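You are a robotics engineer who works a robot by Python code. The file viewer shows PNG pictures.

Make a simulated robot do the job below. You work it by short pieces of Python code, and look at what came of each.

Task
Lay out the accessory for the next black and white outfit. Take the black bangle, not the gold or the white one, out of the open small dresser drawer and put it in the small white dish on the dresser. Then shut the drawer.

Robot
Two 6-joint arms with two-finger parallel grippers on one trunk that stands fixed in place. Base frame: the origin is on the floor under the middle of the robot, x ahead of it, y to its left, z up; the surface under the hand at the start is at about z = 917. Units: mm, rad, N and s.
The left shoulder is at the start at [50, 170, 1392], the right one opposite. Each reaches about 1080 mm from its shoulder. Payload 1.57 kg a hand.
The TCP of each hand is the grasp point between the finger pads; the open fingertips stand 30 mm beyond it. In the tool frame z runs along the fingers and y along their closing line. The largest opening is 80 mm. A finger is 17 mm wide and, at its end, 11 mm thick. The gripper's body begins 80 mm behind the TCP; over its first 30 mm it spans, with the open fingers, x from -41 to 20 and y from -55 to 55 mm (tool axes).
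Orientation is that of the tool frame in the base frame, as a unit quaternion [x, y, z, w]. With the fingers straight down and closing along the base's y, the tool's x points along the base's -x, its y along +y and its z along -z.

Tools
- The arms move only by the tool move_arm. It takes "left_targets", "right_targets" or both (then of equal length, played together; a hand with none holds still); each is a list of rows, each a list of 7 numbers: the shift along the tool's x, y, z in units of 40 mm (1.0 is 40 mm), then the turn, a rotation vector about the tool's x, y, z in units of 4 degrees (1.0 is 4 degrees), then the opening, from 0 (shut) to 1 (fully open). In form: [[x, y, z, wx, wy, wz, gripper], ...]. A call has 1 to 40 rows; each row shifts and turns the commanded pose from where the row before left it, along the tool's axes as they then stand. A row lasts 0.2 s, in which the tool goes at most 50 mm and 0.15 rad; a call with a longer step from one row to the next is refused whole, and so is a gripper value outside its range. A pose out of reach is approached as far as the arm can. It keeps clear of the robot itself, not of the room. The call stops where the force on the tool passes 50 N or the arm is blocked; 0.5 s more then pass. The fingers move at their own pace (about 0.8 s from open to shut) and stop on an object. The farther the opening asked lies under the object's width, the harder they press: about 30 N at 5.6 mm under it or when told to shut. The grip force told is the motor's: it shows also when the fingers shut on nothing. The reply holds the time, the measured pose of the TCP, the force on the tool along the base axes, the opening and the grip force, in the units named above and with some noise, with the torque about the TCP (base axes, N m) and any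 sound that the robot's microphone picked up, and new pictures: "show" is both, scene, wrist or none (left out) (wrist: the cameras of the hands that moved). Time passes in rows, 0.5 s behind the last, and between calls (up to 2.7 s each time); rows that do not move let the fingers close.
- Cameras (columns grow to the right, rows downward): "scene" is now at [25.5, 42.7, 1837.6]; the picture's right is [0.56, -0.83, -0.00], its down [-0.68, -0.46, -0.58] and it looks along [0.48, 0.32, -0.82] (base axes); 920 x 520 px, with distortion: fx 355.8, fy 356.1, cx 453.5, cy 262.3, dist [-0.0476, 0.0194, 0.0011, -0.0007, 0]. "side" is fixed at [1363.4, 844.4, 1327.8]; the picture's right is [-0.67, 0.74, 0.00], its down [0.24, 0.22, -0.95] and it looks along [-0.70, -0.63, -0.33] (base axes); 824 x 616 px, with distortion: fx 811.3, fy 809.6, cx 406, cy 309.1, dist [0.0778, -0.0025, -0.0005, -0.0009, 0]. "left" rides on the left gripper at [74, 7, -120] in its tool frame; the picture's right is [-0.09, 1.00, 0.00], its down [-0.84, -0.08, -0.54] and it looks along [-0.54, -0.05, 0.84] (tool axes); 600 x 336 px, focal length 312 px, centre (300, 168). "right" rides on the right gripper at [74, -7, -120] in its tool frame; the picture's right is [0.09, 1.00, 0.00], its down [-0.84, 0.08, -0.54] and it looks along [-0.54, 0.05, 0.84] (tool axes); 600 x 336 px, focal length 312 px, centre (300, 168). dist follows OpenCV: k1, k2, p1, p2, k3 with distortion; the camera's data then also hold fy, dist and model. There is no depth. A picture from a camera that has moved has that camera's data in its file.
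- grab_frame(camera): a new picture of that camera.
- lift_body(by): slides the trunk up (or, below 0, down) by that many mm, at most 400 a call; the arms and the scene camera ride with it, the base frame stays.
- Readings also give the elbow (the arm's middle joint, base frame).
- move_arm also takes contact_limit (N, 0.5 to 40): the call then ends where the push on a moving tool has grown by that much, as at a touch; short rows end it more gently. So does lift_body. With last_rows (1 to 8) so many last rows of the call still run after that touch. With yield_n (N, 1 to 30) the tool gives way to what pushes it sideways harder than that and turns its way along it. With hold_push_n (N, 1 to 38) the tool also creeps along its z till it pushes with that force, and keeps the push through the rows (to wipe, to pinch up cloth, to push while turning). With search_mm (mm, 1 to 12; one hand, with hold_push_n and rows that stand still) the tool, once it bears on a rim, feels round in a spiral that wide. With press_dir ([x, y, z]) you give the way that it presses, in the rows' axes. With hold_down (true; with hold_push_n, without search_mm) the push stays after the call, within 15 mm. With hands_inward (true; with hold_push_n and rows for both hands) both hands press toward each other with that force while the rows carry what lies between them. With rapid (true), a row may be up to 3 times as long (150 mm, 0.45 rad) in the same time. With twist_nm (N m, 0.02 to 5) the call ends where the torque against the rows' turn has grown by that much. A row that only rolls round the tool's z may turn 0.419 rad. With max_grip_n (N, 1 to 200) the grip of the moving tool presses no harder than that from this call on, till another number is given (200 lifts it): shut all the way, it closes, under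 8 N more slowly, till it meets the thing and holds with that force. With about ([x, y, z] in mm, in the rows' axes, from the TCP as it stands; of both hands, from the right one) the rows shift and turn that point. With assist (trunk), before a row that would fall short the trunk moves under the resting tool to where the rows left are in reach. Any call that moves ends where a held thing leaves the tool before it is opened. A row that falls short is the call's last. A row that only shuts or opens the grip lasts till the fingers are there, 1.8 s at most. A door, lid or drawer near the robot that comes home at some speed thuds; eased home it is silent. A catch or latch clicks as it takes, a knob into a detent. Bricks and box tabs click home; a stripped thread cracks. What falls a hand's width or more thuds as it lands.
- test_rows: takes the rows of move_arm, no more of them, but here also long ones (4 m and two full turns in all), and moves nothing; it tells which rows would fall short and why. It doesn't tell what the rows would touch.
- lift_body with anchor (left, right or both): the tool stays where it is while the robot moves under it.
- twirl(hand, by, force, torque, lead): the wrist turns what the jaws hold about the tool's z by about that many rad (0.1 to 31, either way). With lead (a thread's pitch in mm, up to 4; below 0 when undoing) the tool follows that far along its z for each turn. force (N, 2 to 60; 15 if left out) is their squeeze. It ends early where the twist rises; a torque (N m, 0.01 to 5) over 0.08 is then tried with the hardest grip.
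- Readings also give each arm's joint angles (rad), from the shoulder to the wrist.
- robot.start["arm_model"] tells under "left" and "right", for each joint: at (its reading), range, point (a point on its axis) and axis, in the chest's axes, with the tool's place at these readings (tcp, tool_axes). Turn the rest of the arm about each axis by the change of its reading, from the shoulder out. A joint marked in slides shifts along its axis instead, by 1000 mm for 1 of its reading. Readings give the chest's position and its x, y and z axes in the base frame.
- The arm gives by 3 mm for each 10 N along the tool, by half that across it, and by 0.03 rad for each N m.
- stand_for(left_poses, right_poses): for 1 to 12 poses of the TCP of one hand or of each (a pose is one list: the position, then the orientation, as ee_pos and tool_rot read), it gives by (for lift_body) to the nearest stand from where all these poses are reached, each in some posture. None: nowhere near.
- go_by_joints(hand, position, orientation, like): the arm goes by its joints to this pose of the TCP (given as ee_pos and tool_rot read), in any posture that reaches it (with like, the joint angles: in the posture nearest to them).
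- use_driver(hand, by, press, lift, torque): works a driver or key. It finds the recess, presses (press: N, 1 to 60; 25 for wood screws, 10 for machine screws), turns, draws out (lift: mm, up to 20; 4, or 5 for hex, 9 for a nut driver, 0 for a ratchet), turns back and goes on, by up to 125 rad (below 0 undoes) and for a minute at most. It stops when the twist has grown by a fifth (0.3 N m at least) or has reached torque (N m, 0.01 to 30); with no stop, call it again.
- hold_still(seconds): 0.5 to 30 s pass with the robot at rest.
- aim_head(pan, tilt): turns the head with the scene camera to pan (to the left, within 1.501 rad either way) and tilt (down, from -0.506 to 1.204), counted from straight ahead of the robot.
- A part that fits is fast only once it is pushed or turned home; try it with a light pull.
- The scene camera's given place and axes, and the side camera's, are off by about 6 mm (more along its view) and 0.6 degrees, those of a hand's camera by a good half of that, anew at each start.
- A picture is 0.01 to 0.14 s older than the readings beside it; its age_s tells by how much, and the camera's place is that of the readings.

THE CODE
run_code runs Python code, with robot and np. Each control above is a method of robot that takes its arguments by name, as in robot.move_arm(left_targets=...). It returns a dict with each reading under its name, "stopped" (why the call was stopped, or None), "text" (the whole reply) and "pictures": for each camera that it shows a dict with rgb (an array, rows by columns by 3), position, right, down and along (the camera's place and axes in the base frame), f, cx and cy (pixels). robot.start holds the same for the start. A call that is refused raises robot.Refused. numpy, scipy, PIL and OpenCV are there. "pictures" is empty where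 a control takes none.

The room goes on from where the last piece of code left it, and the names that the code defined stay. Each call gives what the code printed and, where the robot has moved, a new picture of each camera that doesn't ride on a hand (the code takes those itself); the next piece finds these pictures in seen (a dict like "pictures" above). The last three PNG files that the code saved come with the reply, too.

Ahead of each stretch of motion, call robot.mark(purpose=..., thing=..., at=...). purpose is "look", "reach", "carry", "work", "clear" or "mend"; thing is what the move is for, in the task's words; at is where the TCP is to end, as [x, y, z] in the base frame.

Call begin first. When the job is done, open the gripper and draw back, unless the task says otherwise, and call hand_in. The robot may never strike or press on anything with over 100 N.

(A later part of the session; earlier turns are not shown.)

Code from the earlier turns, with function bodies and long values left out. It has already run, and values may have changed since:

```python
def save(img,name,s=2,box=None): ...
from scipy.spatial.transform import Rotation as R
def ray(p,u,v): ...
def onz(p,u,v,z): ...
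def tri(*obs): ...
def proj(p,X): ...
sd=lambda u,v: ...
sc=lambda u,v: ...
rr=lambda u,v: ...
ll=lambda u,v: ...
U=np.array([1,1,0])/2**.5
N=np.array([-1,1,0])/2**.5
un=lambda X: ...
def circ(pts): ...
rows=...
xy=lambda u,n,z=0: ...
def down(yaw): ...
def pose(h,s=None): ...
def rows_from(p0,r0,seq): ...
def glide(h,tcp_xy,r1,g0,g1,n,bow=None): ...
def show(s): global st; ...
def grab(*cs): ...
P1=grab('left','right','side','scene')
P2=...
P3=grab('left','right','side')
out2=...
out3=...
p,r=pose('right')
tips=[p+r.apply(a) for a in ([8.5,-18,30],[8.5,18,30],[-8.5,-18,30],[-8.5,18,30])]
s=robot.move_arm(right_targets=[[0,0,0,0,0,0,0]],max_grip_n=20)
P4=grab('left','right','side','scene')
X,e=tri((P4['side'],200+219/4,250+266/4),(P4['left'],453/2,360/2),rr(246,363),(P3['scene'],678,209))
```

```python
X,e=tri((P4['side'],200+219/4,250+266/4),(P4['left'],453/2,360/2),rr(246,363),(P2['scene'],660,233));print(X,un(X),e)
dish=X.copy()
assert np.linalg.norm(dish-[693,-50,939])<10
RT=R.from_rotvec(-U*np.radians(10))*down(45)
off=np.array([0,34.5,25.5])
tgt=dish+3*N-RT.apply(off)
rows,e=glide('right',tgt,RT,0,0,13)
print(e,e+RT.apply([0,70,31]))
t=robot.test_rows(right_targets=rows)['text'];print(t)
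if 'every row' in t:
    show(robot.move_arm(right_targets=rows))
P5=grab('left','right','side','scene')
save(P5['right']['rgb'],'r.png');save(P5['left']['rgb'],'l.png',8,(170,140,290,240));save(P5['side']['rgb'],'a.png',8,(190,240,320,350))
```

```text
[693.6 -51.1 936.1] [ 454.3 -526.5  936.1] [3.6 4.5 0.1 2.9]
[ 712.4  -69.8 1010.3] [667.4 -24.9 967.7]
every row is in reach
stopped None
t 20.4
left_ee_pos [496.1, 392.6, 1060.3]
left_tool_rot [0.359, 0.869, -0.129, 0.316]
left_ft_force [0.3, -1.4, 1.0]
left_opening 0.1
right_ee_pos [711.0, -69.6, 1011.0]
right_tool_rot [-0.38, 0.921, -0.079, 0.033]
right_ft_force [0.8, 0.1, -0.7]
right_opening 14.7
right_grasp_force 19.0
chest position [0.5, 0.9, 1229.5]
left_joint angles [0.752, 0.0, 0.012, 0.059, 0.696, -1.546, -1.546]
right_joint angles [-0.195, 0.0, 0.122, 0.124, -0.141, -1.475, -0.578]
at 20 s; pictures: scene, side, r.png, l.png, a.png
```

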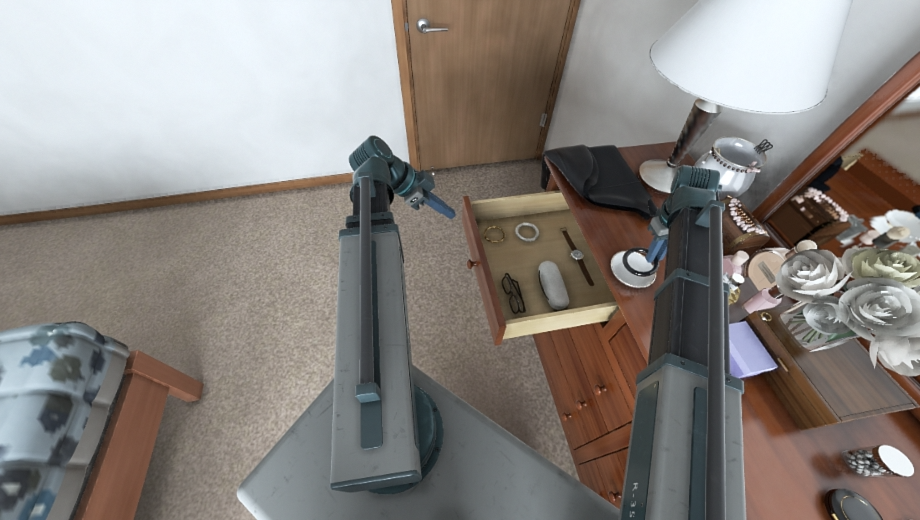

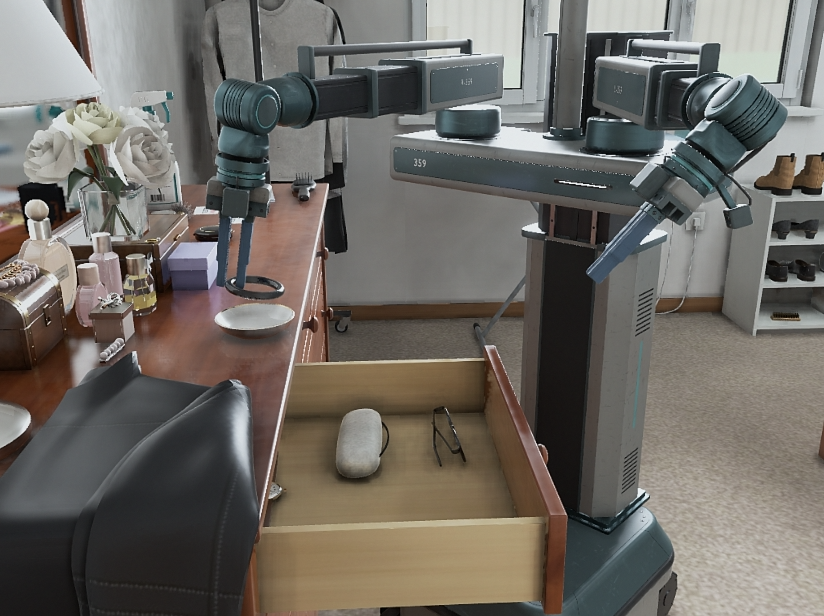

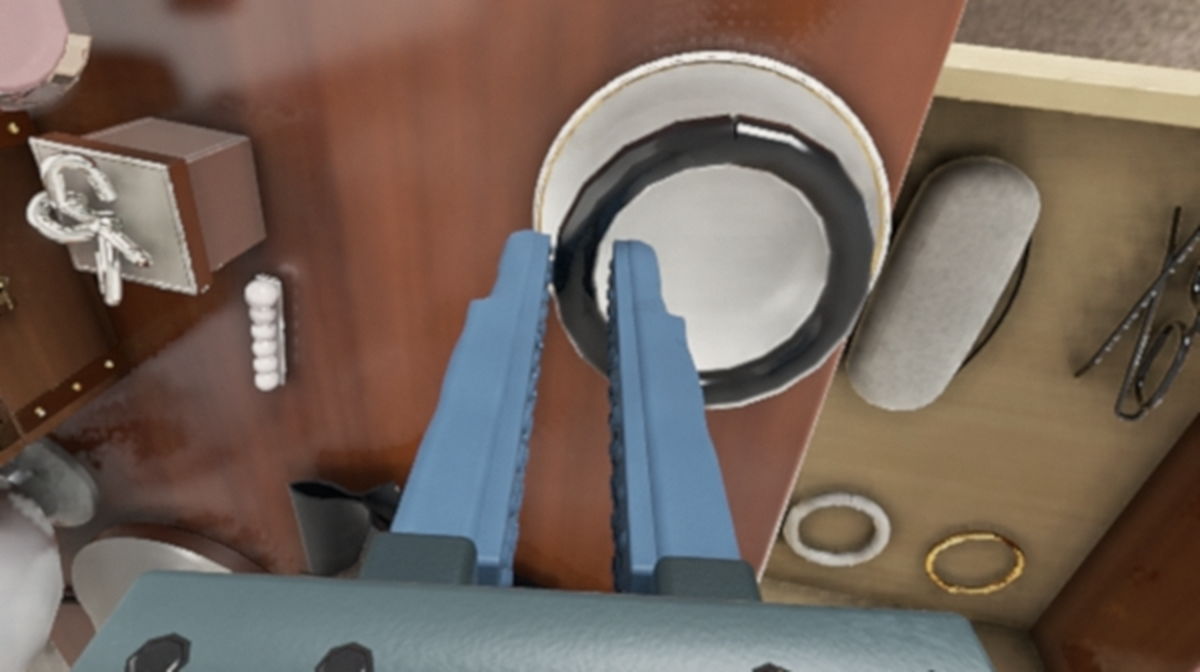

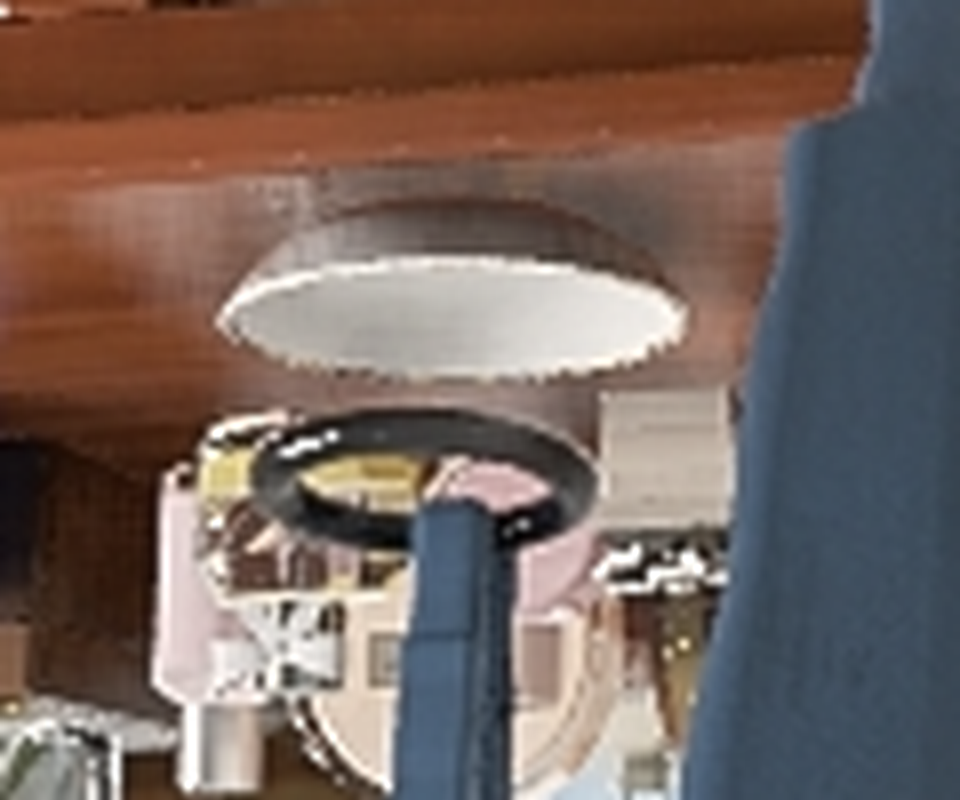

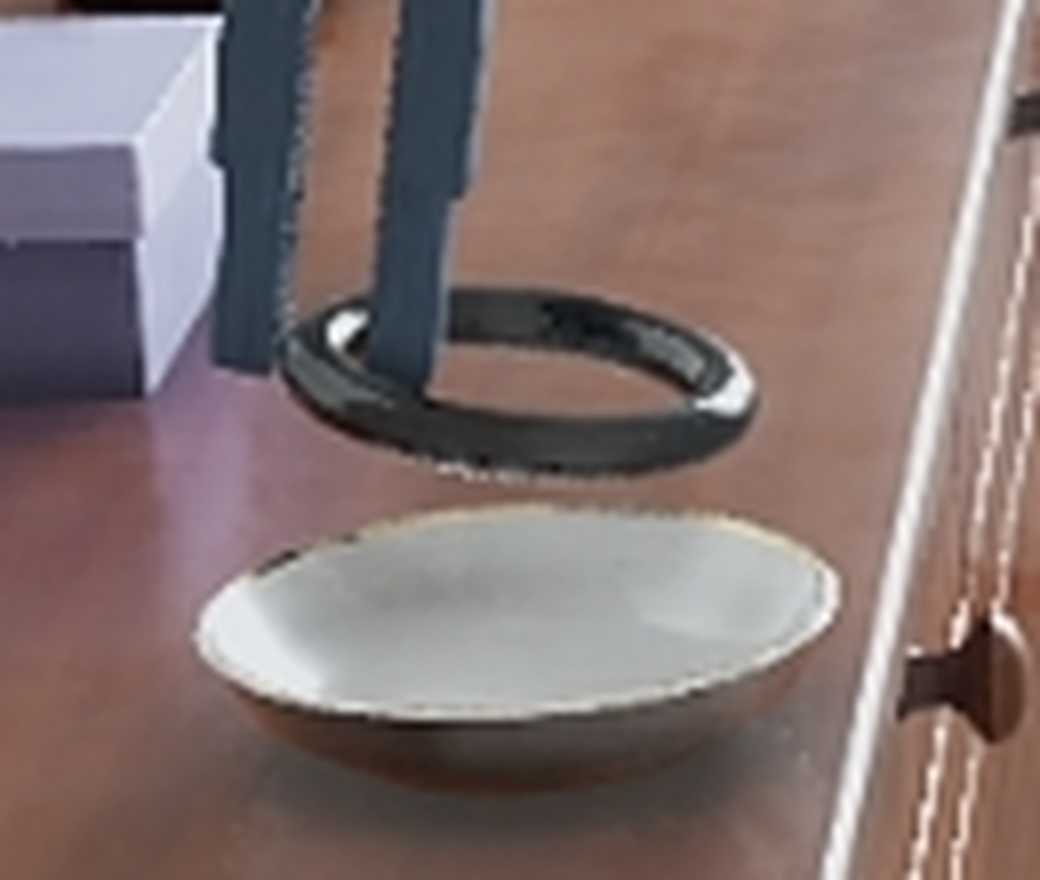

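```python
a,e1=tri((P5['side'],190+518/8,240+381/8),(P5['left'],170+426/8,140+482/8))
b,e2=tri((P5['side'],190+518/8,240+612/8),(P5['left'],170+453/8,140+319/8))
print('ring',un(a),e1,'dish',un(b),e2,'diff',un(a)-un(b))
rim5=[(533,220),(545,162),(580,108),(640,66),(715,51),(785,62),(840,100),(878,155),(892,215),(884,262)]
for z in (934,938,942): print(z,circ([un(onz(P5['right'],u/2,v/2,z)) for u,v in rim5]))
p,r=pose('right');print(un(p+r.apply(off)))
```

```text
ring [ 452.  -521.8  978.3] [3.4 3.4] dish [ 457.8 -523.4  937.2] [3.1 3.1] diff [-5.8  1.7 41.1]
934 (array([ 463.6, -530.2]), np.float64(58.44440851178787), np.float64(0.23937708900630505))
938 (array([ 461.9, -530.4]), np.float64(57.25772001408729), np.float64(0.23451664049858953))
942 (array([ 460.2, -530.6]), np.float64(56.07103151638608), np.float64(0.22965619199083745))
[ 453.6 -522.3  980. ]
at 20 s; pictures: none, as the robot has not moved
```

```python
p,r=pose('right')
d=r.inv().apply(6.5*U+1*N)/40
st=robot.move_arm(right_targets=[[*map(float,d/2),0,0,0,0]]*2)
s=robot.lift_body(by=-45,contact_limit=2.5);show(s)
P6=grab('left','right','side','scene')
save(P6['right']['rgb'],'r.png');save(P6['left']['rgb'],'l.png',8,(170,160,290,260));save(P6['side']['rgb'],'a.png',8,(190,240,320,350))
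```

```text
stopped the force on the tool changed by as much as was asked; the commanded pose is now the measured one
t 24.1
left_ee_pos [496.5, 394.2, 1019.0]
left_tool_rot [0.359, 0.869, -0.129, 0.315]
left_ft_force [-0.6, 0.6, -0.5]
left_opening 0.1
right_ee_pos [714.5, -65.1, 971.9]
right_tool_rot [-0.379, 0.922, -0.078, 0.032]
right_ft_force [-0.2, -0.4, 1.0]
right_opening 14.8
right_grasp_force 19.4
chest position [1.0, 0.5, 1189.9]
left_joint angles [0.75, 0.0, 0.012, 0.059, 0.695, -1.545, -1.545]
right_joint angles [-0.202, 0.0, 0.124, 0.126, -0.141, -1.477, -0.572]
at 24 s; pictures: scene, side, r.png, l.png, a.png
```

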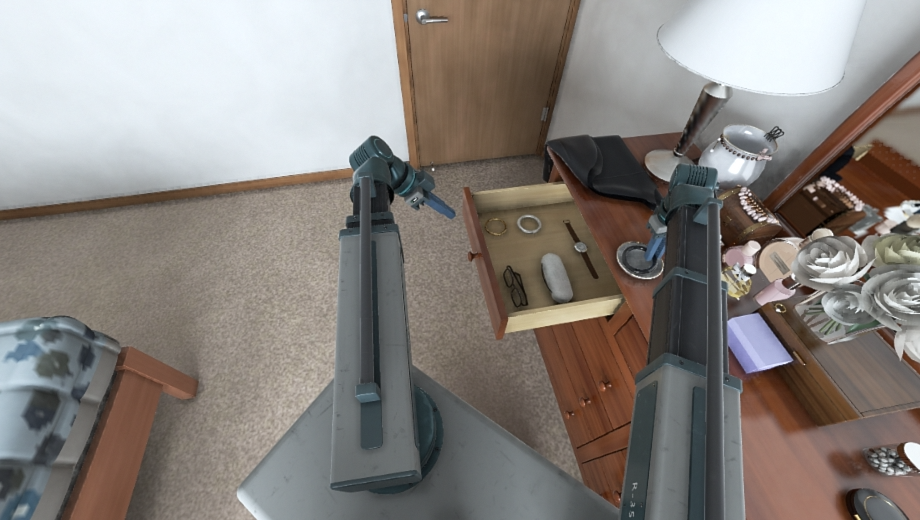

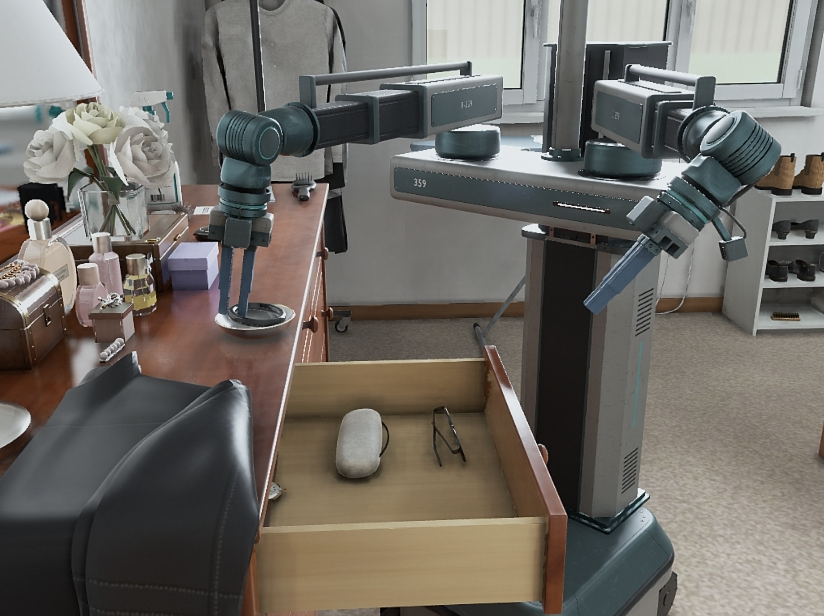

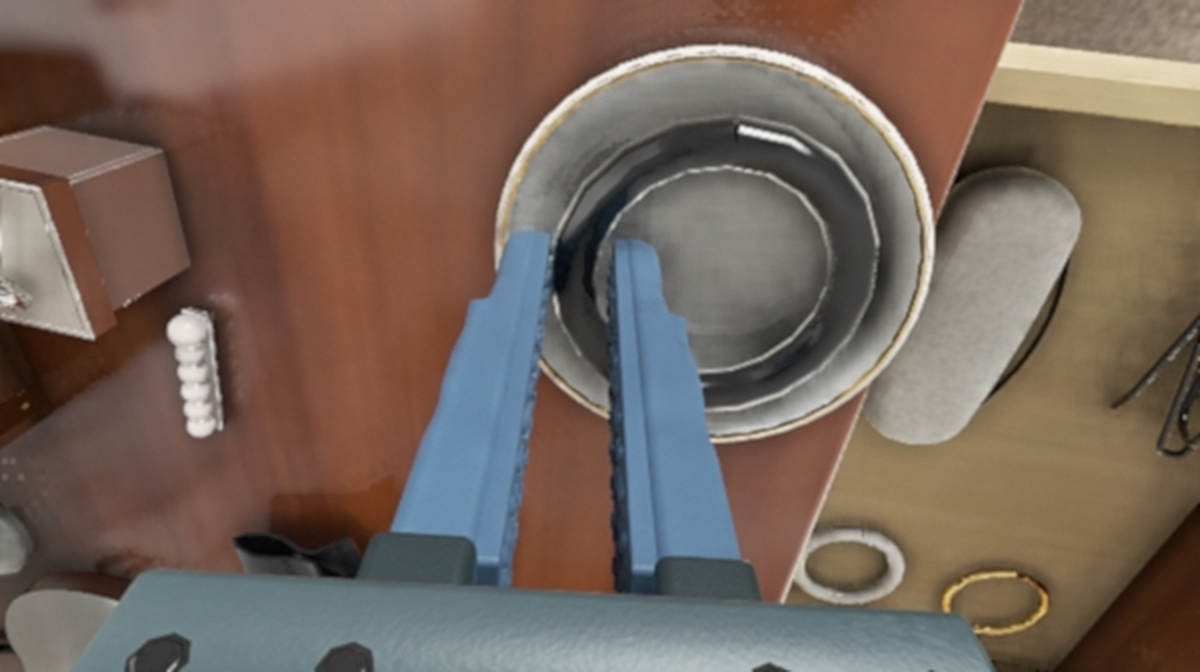

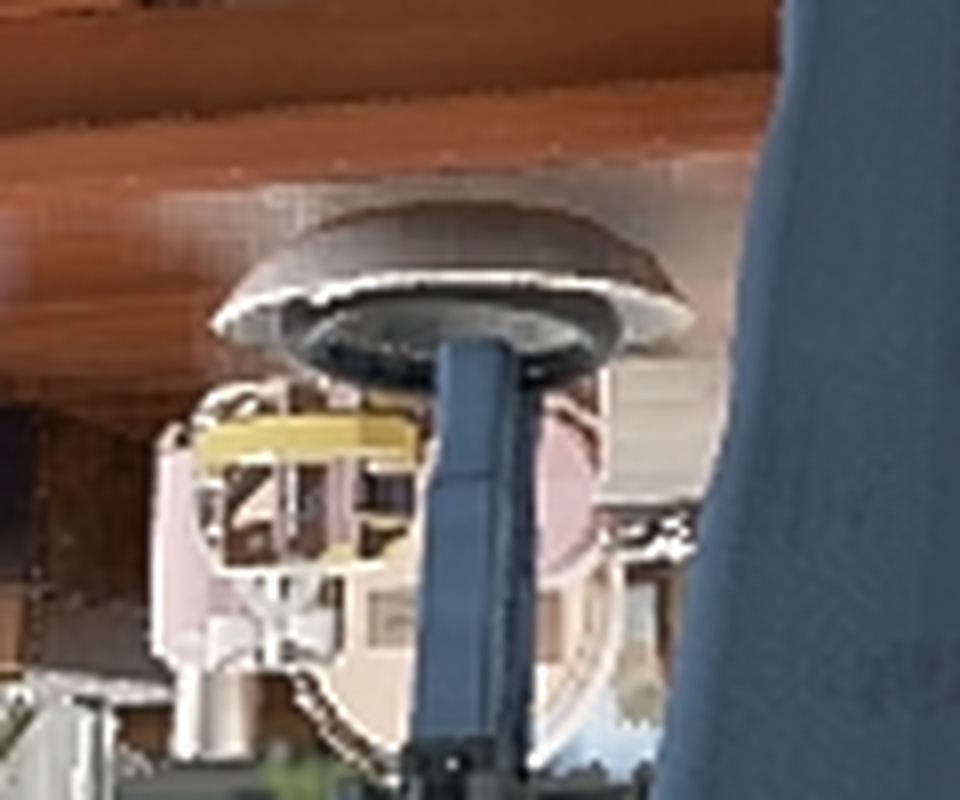

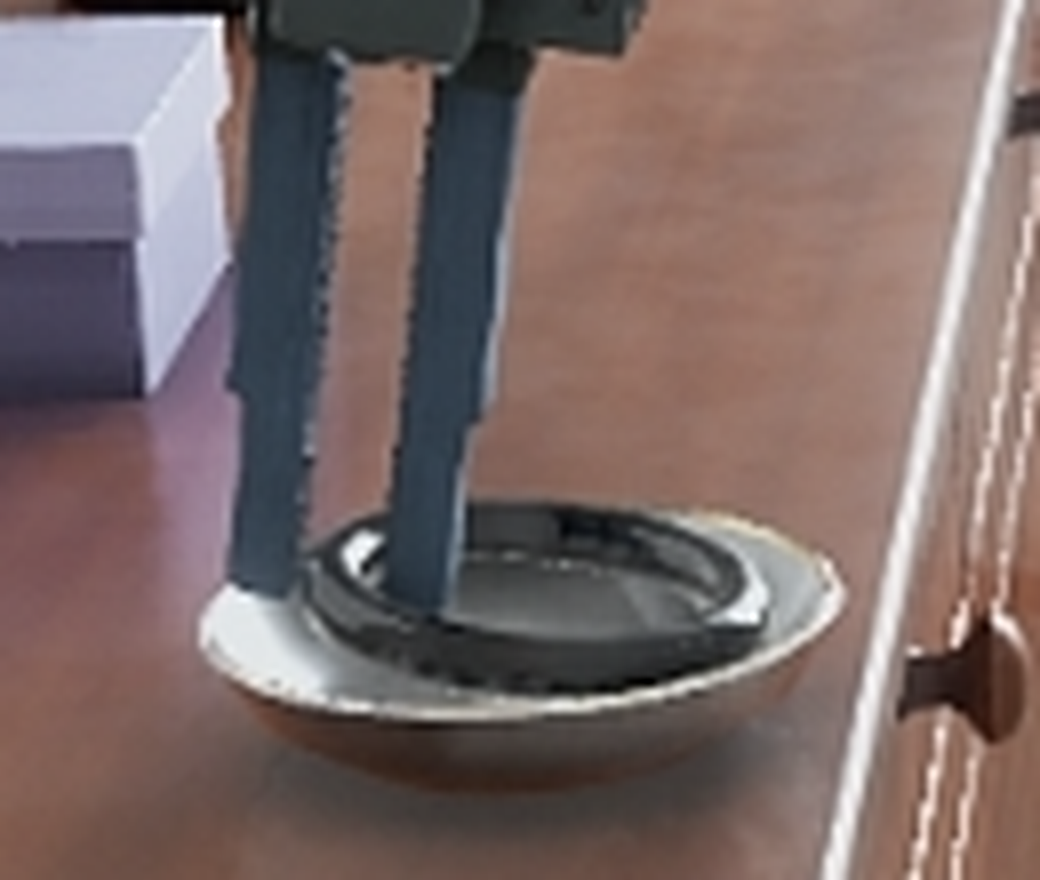

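```python
robot.mark(purpose='clear',thing='black bangle',at=[714,-65,1002])
st=robot.move_arm(right_targets=[[0,0,0,0,0,0,0.36]])
show(robot.lift_body(by=30))
P7=grab('left','right','side','scene')
save(P7['right']['rgb'],'r.png');save(P7['side']['rgb'],'a.png',8,(190,240,320,350))
# drawer geometry from the left camera
print('knob',[ (un(x),e) for x,e in [tri((P2['left'],625/2,92/2),(P3['left'],642/2,272/2),(P2['scene'],471.5,234))]])
for nm,a,b,c in (('top near',(63,305),(22,492),sd(885,196)),):
    x,e=tri((P2['left'],a[0]/2,a[1]/2),(P3['left'],b[0]/2,b[1]/2),c);print(nm,un(x),e)
x,e=tri((P2['left'],110/2,69/2),(P3['left'],80/2,215/2));print('bottom near',un(x),e)
x,e=tri((P1['left'],347/2,139/2),(P2['left'],328/2,430/2),(P4['left'],337/2,285/2));print('shut drawer edge (occluded top)',un(x),e)
x,e=tri((P1['left'],130/2,96/2),(P2['left'],76/2,376/2),(P4['left'],104/2,236/2));print('shut drawer knob',un(x),e)
```

```text
stopped None
t 26.6
left_ee_pos [497.4, 391.4, 1050.1]
left_tool_rot [0.36, 0.869, -0.13, 0.315]
left_ft_force [-0.8, 0.0, 0.2]
left_opening 0.1
right_ee_pos [713.8, -65.1, 1002.1]
right_tool_rot [-0.379, 0.922, -0.078, 0.031]
right_ft_force [-0.2, 0.5, 0.0]
right_opening 28.7
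right_grasp_force 0.0
chest position [1.2, 0.2, 1221.8]
left_joint angles [0.749, 0.0, 0.012, 0.059, 0.695, -1.545, -1.545]
right_joint angles [-0.201, 0.0, 0.124, 0.126, -0.143, -1.478, -0.572]
knob [(array([ 640.2, -148.7,  795.8]), array([0.4, 0.7, 0.7]))]
top near [ 399.2 -167.2  860.2] [2.4 3.  5. ]
bottom near [ 398.9 -167.9  738.9] [0.5 0.5]
shut drawer edge (occluded top) [ 355.1 -484.9  859.6] [0.9 1.4 0.6]
shut drawer knob [ 125.2 -462.3  796.5] [1.3 1.  0.5]
at 27 s; pictures: scene, side, r.png, a.png
```

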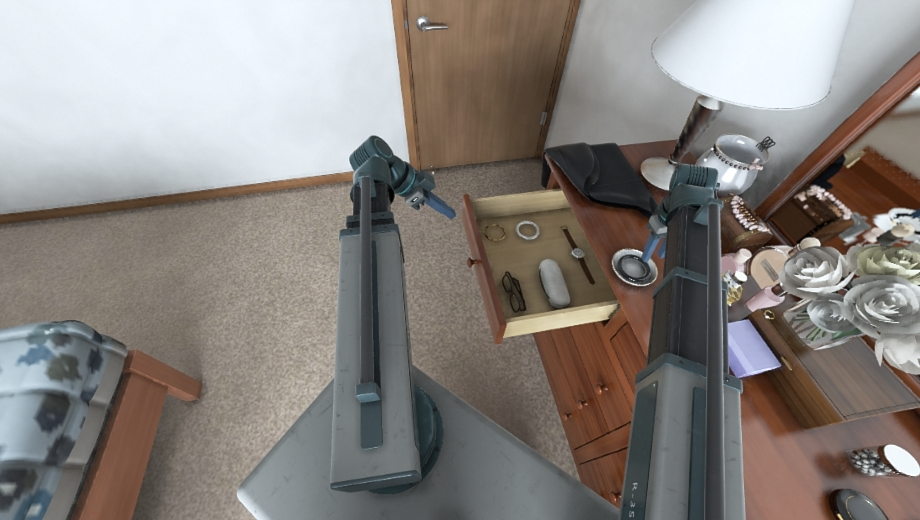

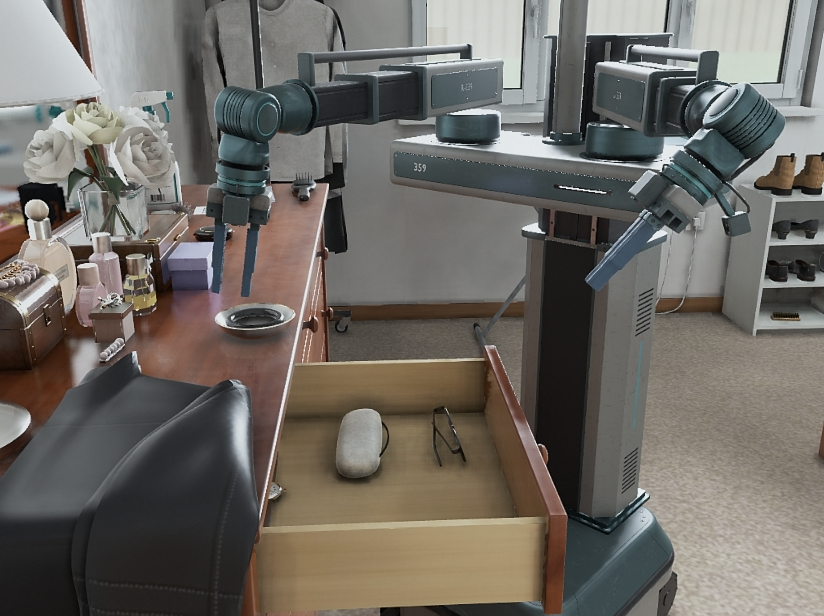

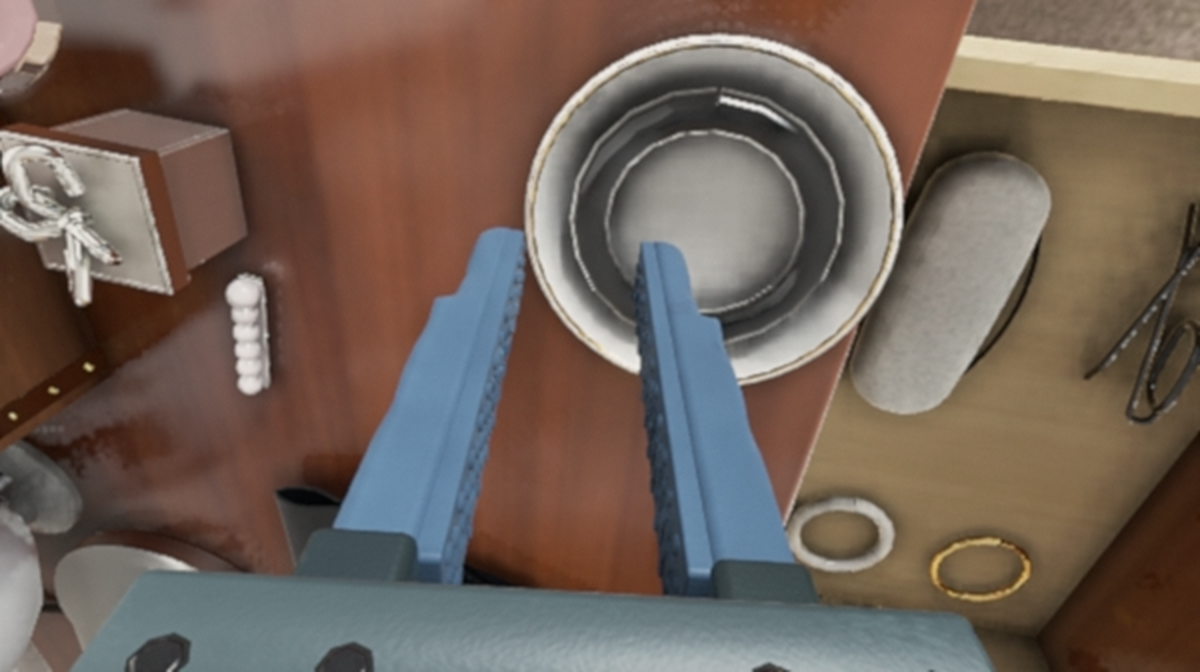

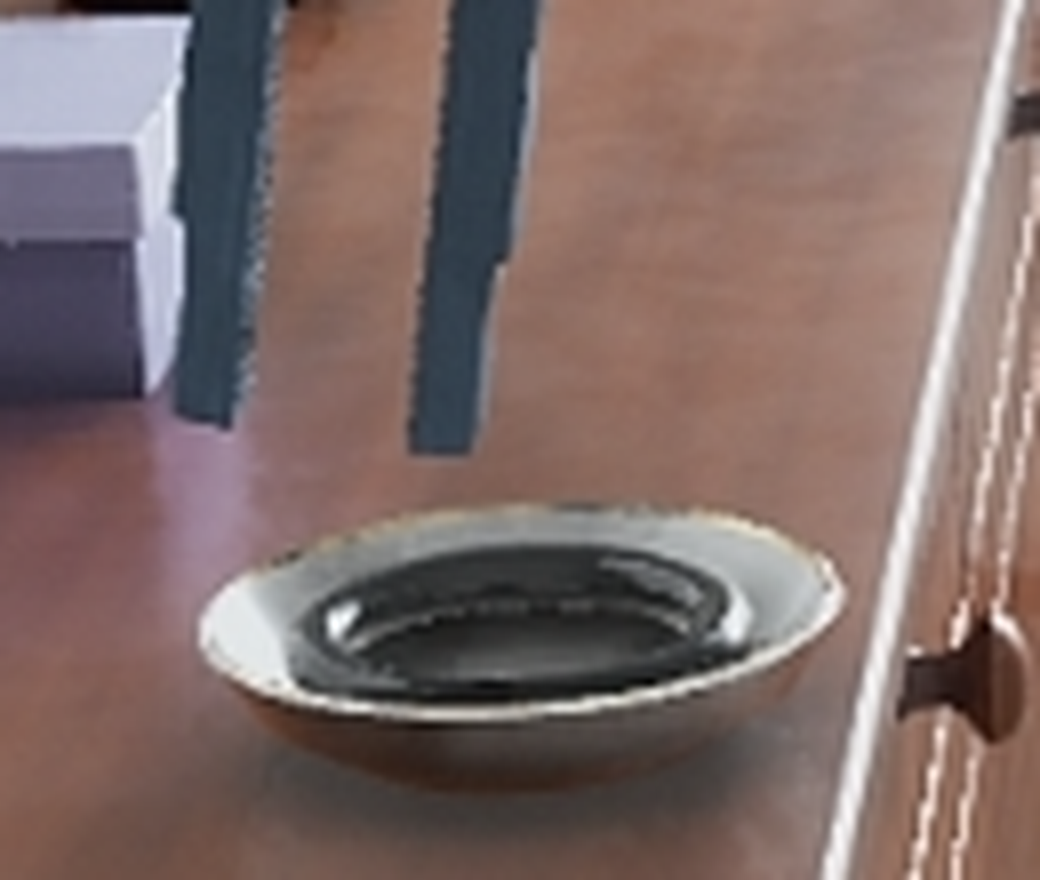

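```python
rows,e=glide('right',[436,-34],down(40),0.36,1,11)
t=robot.test_rows(right_targets=rows)['text'];print(t,e)
assert 'every row' in t
robot.mark(purpose='clear',thing='black bangle',at=[float(round(x)) for x in e])
st=robot.move_arm(right_targets=rows);print(st['stopped'],st['right_ee_pos'])
assert np.linalg.norm(np.array(st['right_ee_pos'][:2])-[436,-34])<10
robot.mark(purpose='reach',thing='small dresser drawer',at=[496,393,859])
show(robot.lift_body(by=float(859-st['left_ee_pos'][2])))
P8=grab('left','right','side','scene')
save(P8['left']['rgb'],'l.png');save(P8['right']['rgb'],'r.png')
```

```text
every row is in reach [436. -34. 999.]
None [436.4, -32.9, 999.8]
stopped None
t 32.0
left_ee_pos [496.5, 394.5, 859.5]
left_tool_rot [0.36, 0.868, -0.13, 0.316]
left_ft_force [-0.4, -0.6, 0.3]
left_opening 0.1
right_ee_pos [435.6, -33.7, 809.3]
right_tool_rot [-0.341, 0.94, 0.0, 0.003]
right_ft_force [0.6, -1.5, -0.3]
right_opening 78.9
right_grasp_force 0.0
chest position [0.4, 1.1, 1028.5]
left_joint angles [0.75, 0.0, 0.012, 0.059, 0.695, -1.546, -1.546]
right_joint angles [-0.339, 0.0, 0.002, 0.005, -0.002, -1.564, -0.358]
at 32 s; pictures: scene, side, l.png, r.png
```

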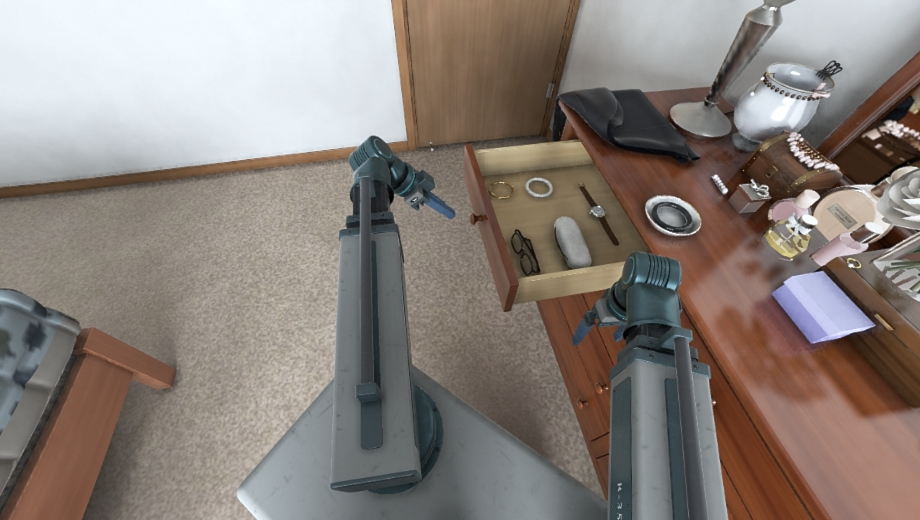

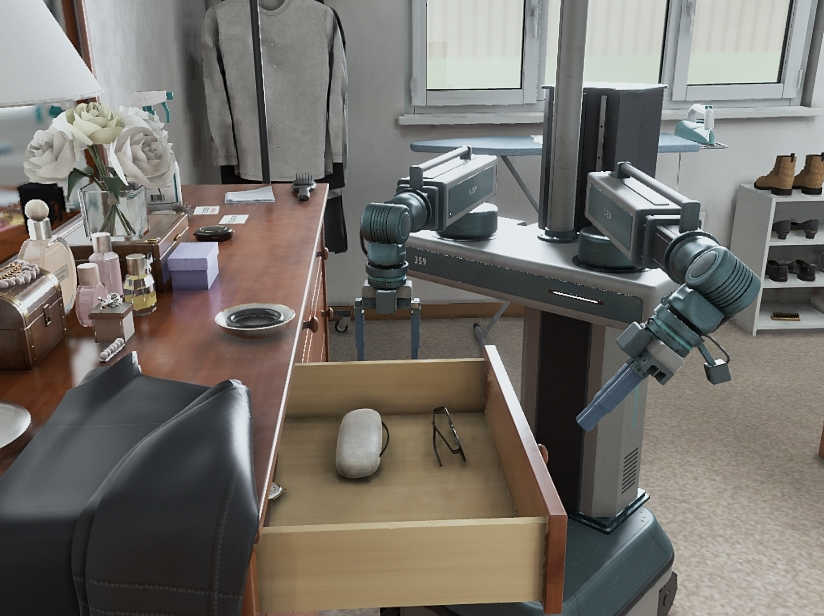

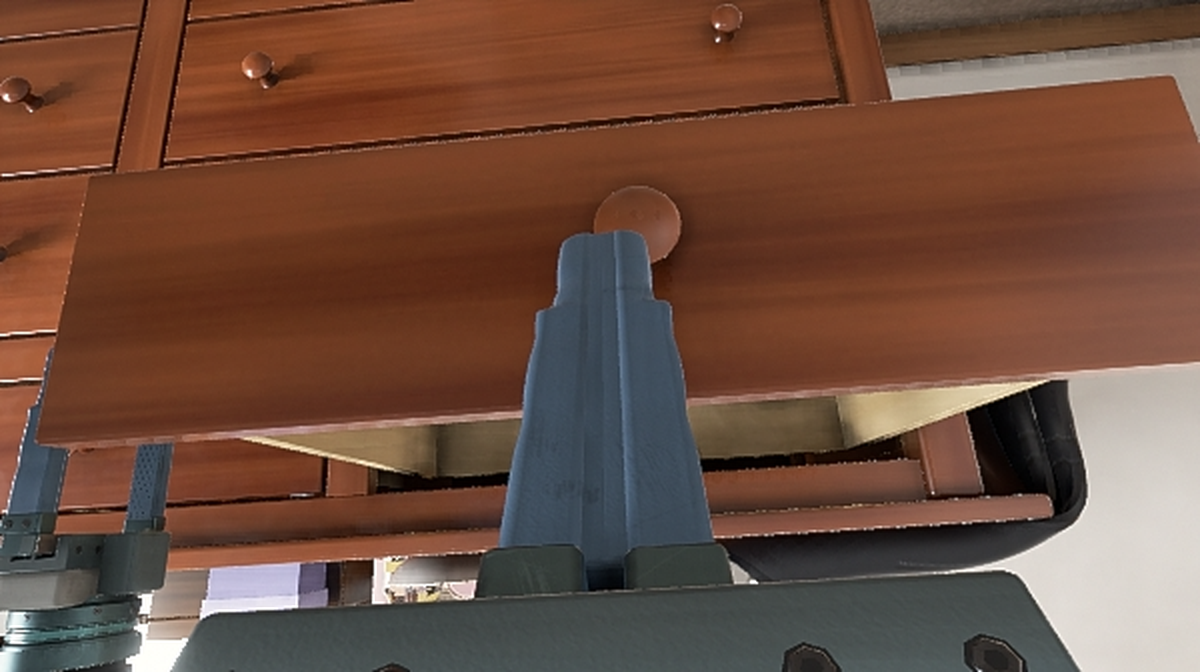

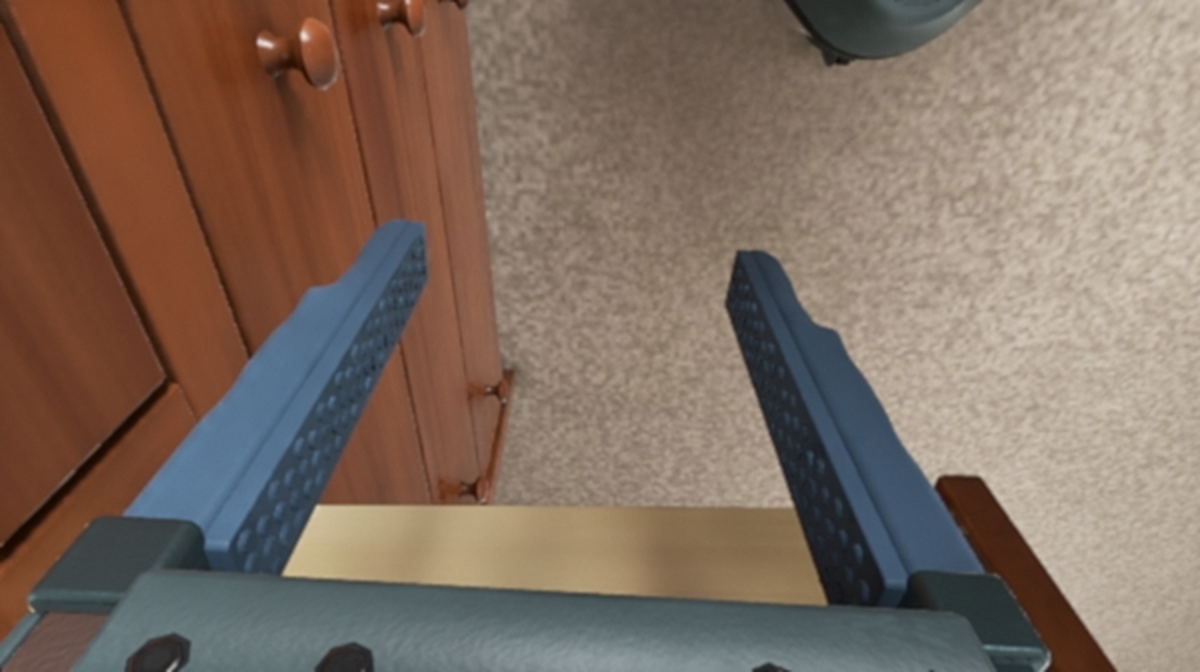

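```python
p,r=pose('left');n0=p@N;print(un(p))
steps=[6,12,14,13,9,6,5,5,5,8,12,15]
tail=[15,11,8,5]
rest=(n0+425)-sum(steps)-sum(tail);k=int(np.ceil(rest/18))
steps+= [rest/k]*k+tail
dv=r.inv().apply(-N);du=r.inv().apply(U)
rows=[[*map(float,(dv*a+du*(a/54*7 if i<5 else 0))/40),0,0,0,0] for i,a in enumerate(steps)]
t=robot.test_rows(left_targets=rows+[[*map(float,dv*1.2),0,0,0,0]])['text'];print(t,len(rows))
assert 'every row' in t
robot.mark(purpose='work',thing='small dresser drawer',at=[float(round(x)) for x in xy(636,-458,859)])
s=robot.move_arm(left_targets=rows);show(s);print(un(pose('left')[0]))
P9=grab('left','right','side','scene')
save(P9['left']['rgb'],'l.png');save(P9['right']['rgb'],'r.png')
```

```text
[630.  -72.1 859.5]
every row is in reach 28
stopped None
t 38.0
left_ee_pos [750.1, 149.9, 859.5]
left_tool_rot [0.361, 0.869, -0.13, 0.314]
left_ft_force [-2.9, 2.3, 0.1]
left_opening 0.1
right_ee_pos [435.6, -34.0, 809.2]
right_tool_rot [-0.341, 0.94, -0.001, 0.003]
right_ft_force [0.7, -0.7, 0.7]
right_opening 78.9
right_grasp_force 0.0
chest position [0.7, 1.0, 1028.5]
left_joint angles [0.129, 0.0, 0.08, 0.122, 0.579, -1.168, -1.037]
right_joint angles [-0.339, 0.0, 0.002, 0.005, -0.002, -1.564, -0.358]
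[ 636.4 -424.4  859.5]
at 38 s; pictures: scene, side, l.png, r.png
```

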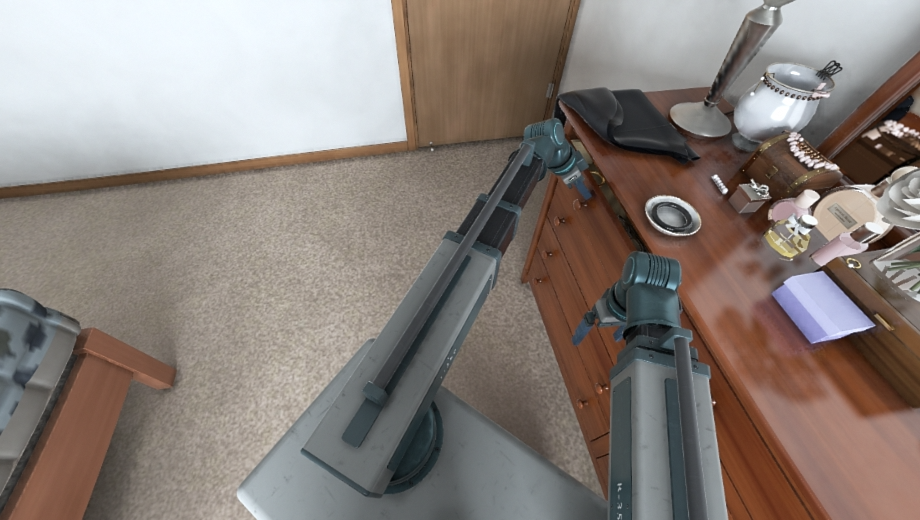

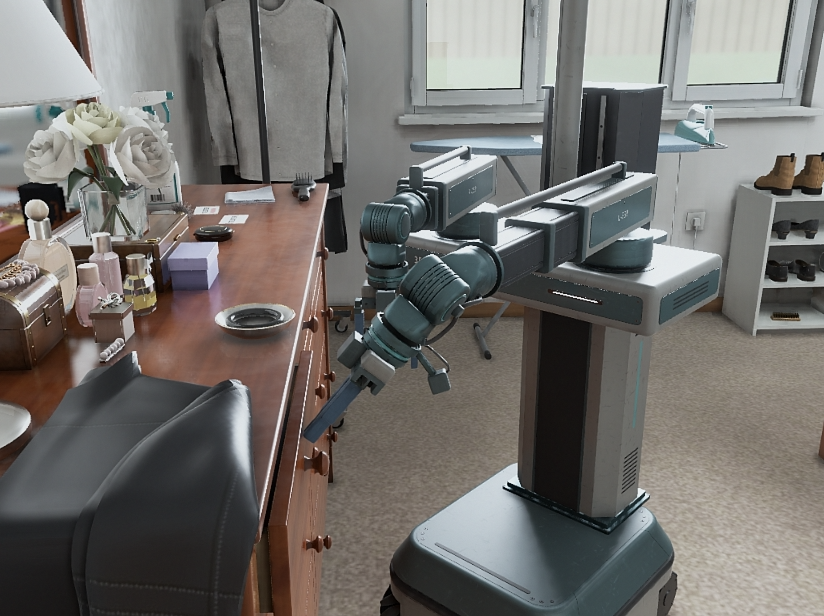

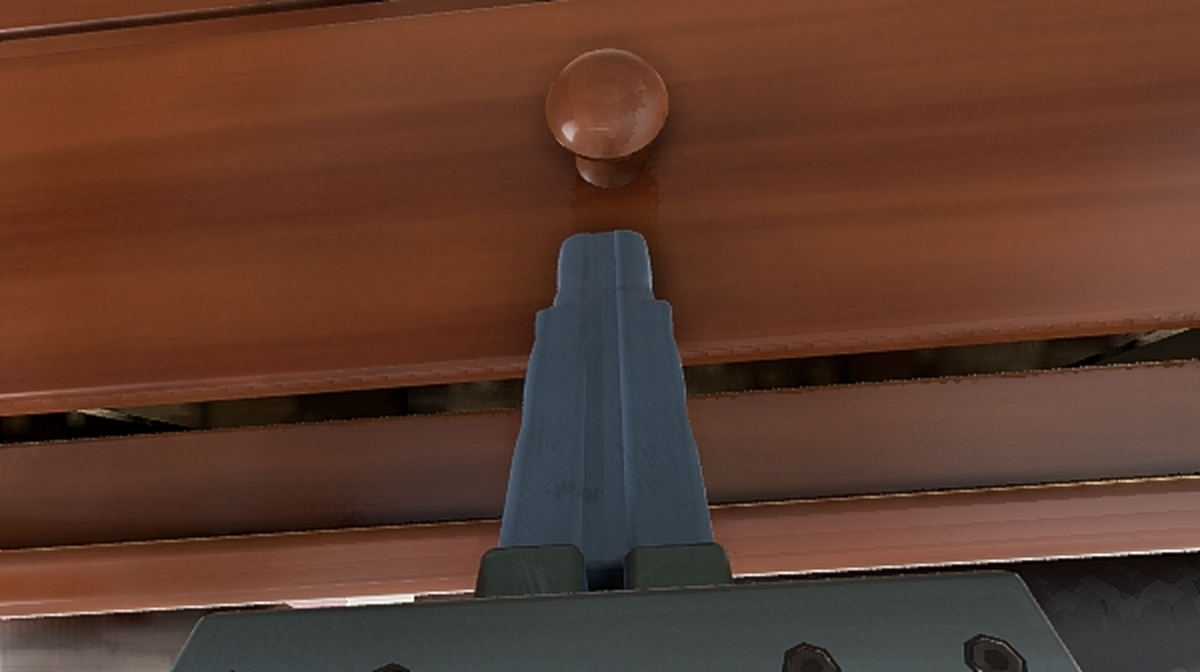

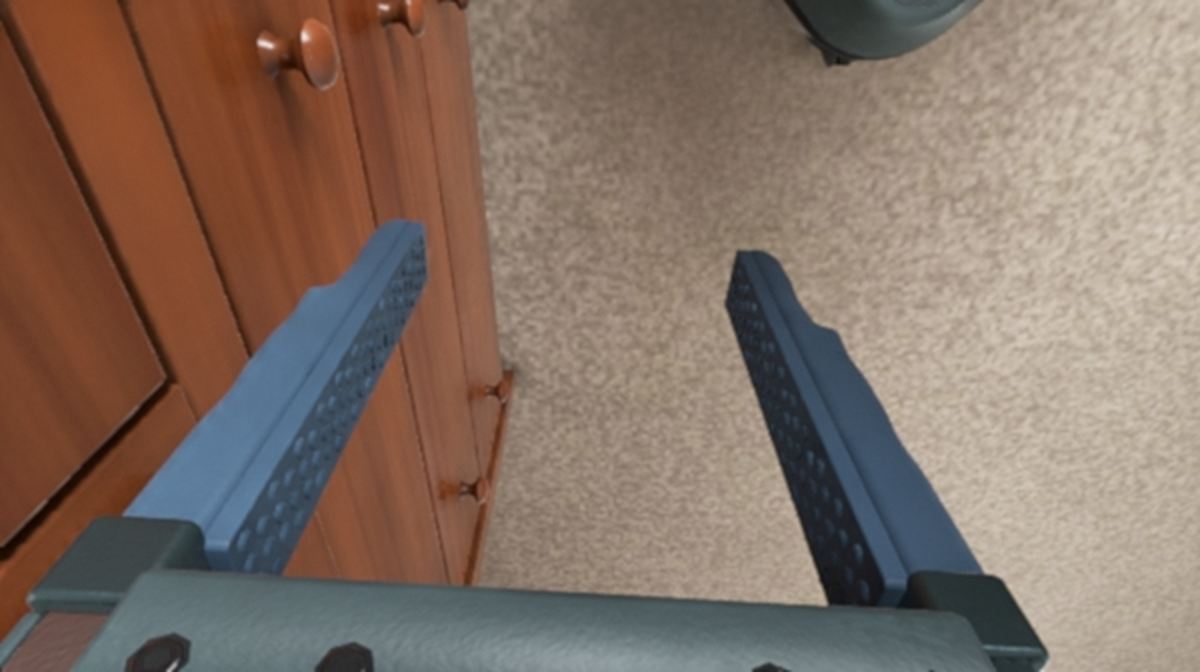

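```python
steps=[5]*5+[3]*8
rows=[[*map(float,dv*a/40),0,0,0,0] for a in steps]
s=robot.move_arm(left_targets=rows,contact_limit=10);st=s;print(s['text']);print(un(pose('left')[0]))
P10=grab('left','right','side','scene')
save(P10['left']['rgb'],'l.png');save(P10['side']['rgb'],'a.png',3,(200,280,500,616))
```

```text
t: 41.0
left_ee_pos: [775.9, 121.8, 857.3]
left_tool_rot: [0.36, 0.87, -0.128, 0.311]
left_ft_force: [-4.4, 1.9, -1.3]
left_moment: [0.05, 0.08, -0.05]
left_opening: 0.1
left_grasp_force: 23.5
left_joint angles: [0.08, 0.0, 0.094, 0.134, 0.559, -1.147, -0.99]
left_elbow: [577.0, 213.4, 1030.1]
right_ee_pos: [435.6, -34.0, 809.2]
right_tool_rot: [-0.341, 0.94, -0.001, 0.003]
right_ft_force: [-0.2, -0.2, -0.1]
right_moment: [0.0, 0.0, 0.02]
right_opening: 78.9
right_grasp_force: 0.1
right_joint angles: [-0.34, 0.0, 0.002, 0.005, -0.002, -1.564, -0.358]
right_elbow: [335.4, -67.2, 1030.4]
left joints allow a turn about the tool's z of: [1.92, -4.014]
trunk travel left (down, up): [-535.0, 435.0]
chest position: [0.6, 0.9, 1028.5]
chest axes: [[1.0, -0.0002, -0.0008], [0.0002, 1.0, -0.0004], [0.0008, 0.0004, 1.0]]
head pan, tilt: [0.597, 0.956]
heard: thud
stopped in row 12 (left hand): the force on the tool changed by as much as was asked; the commanded pose now lies on the row's line, as far along as the tool got
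[ 634.8 -462.5  857.3]
at 41 s; pictures: scene, side, l.png, a.png
```

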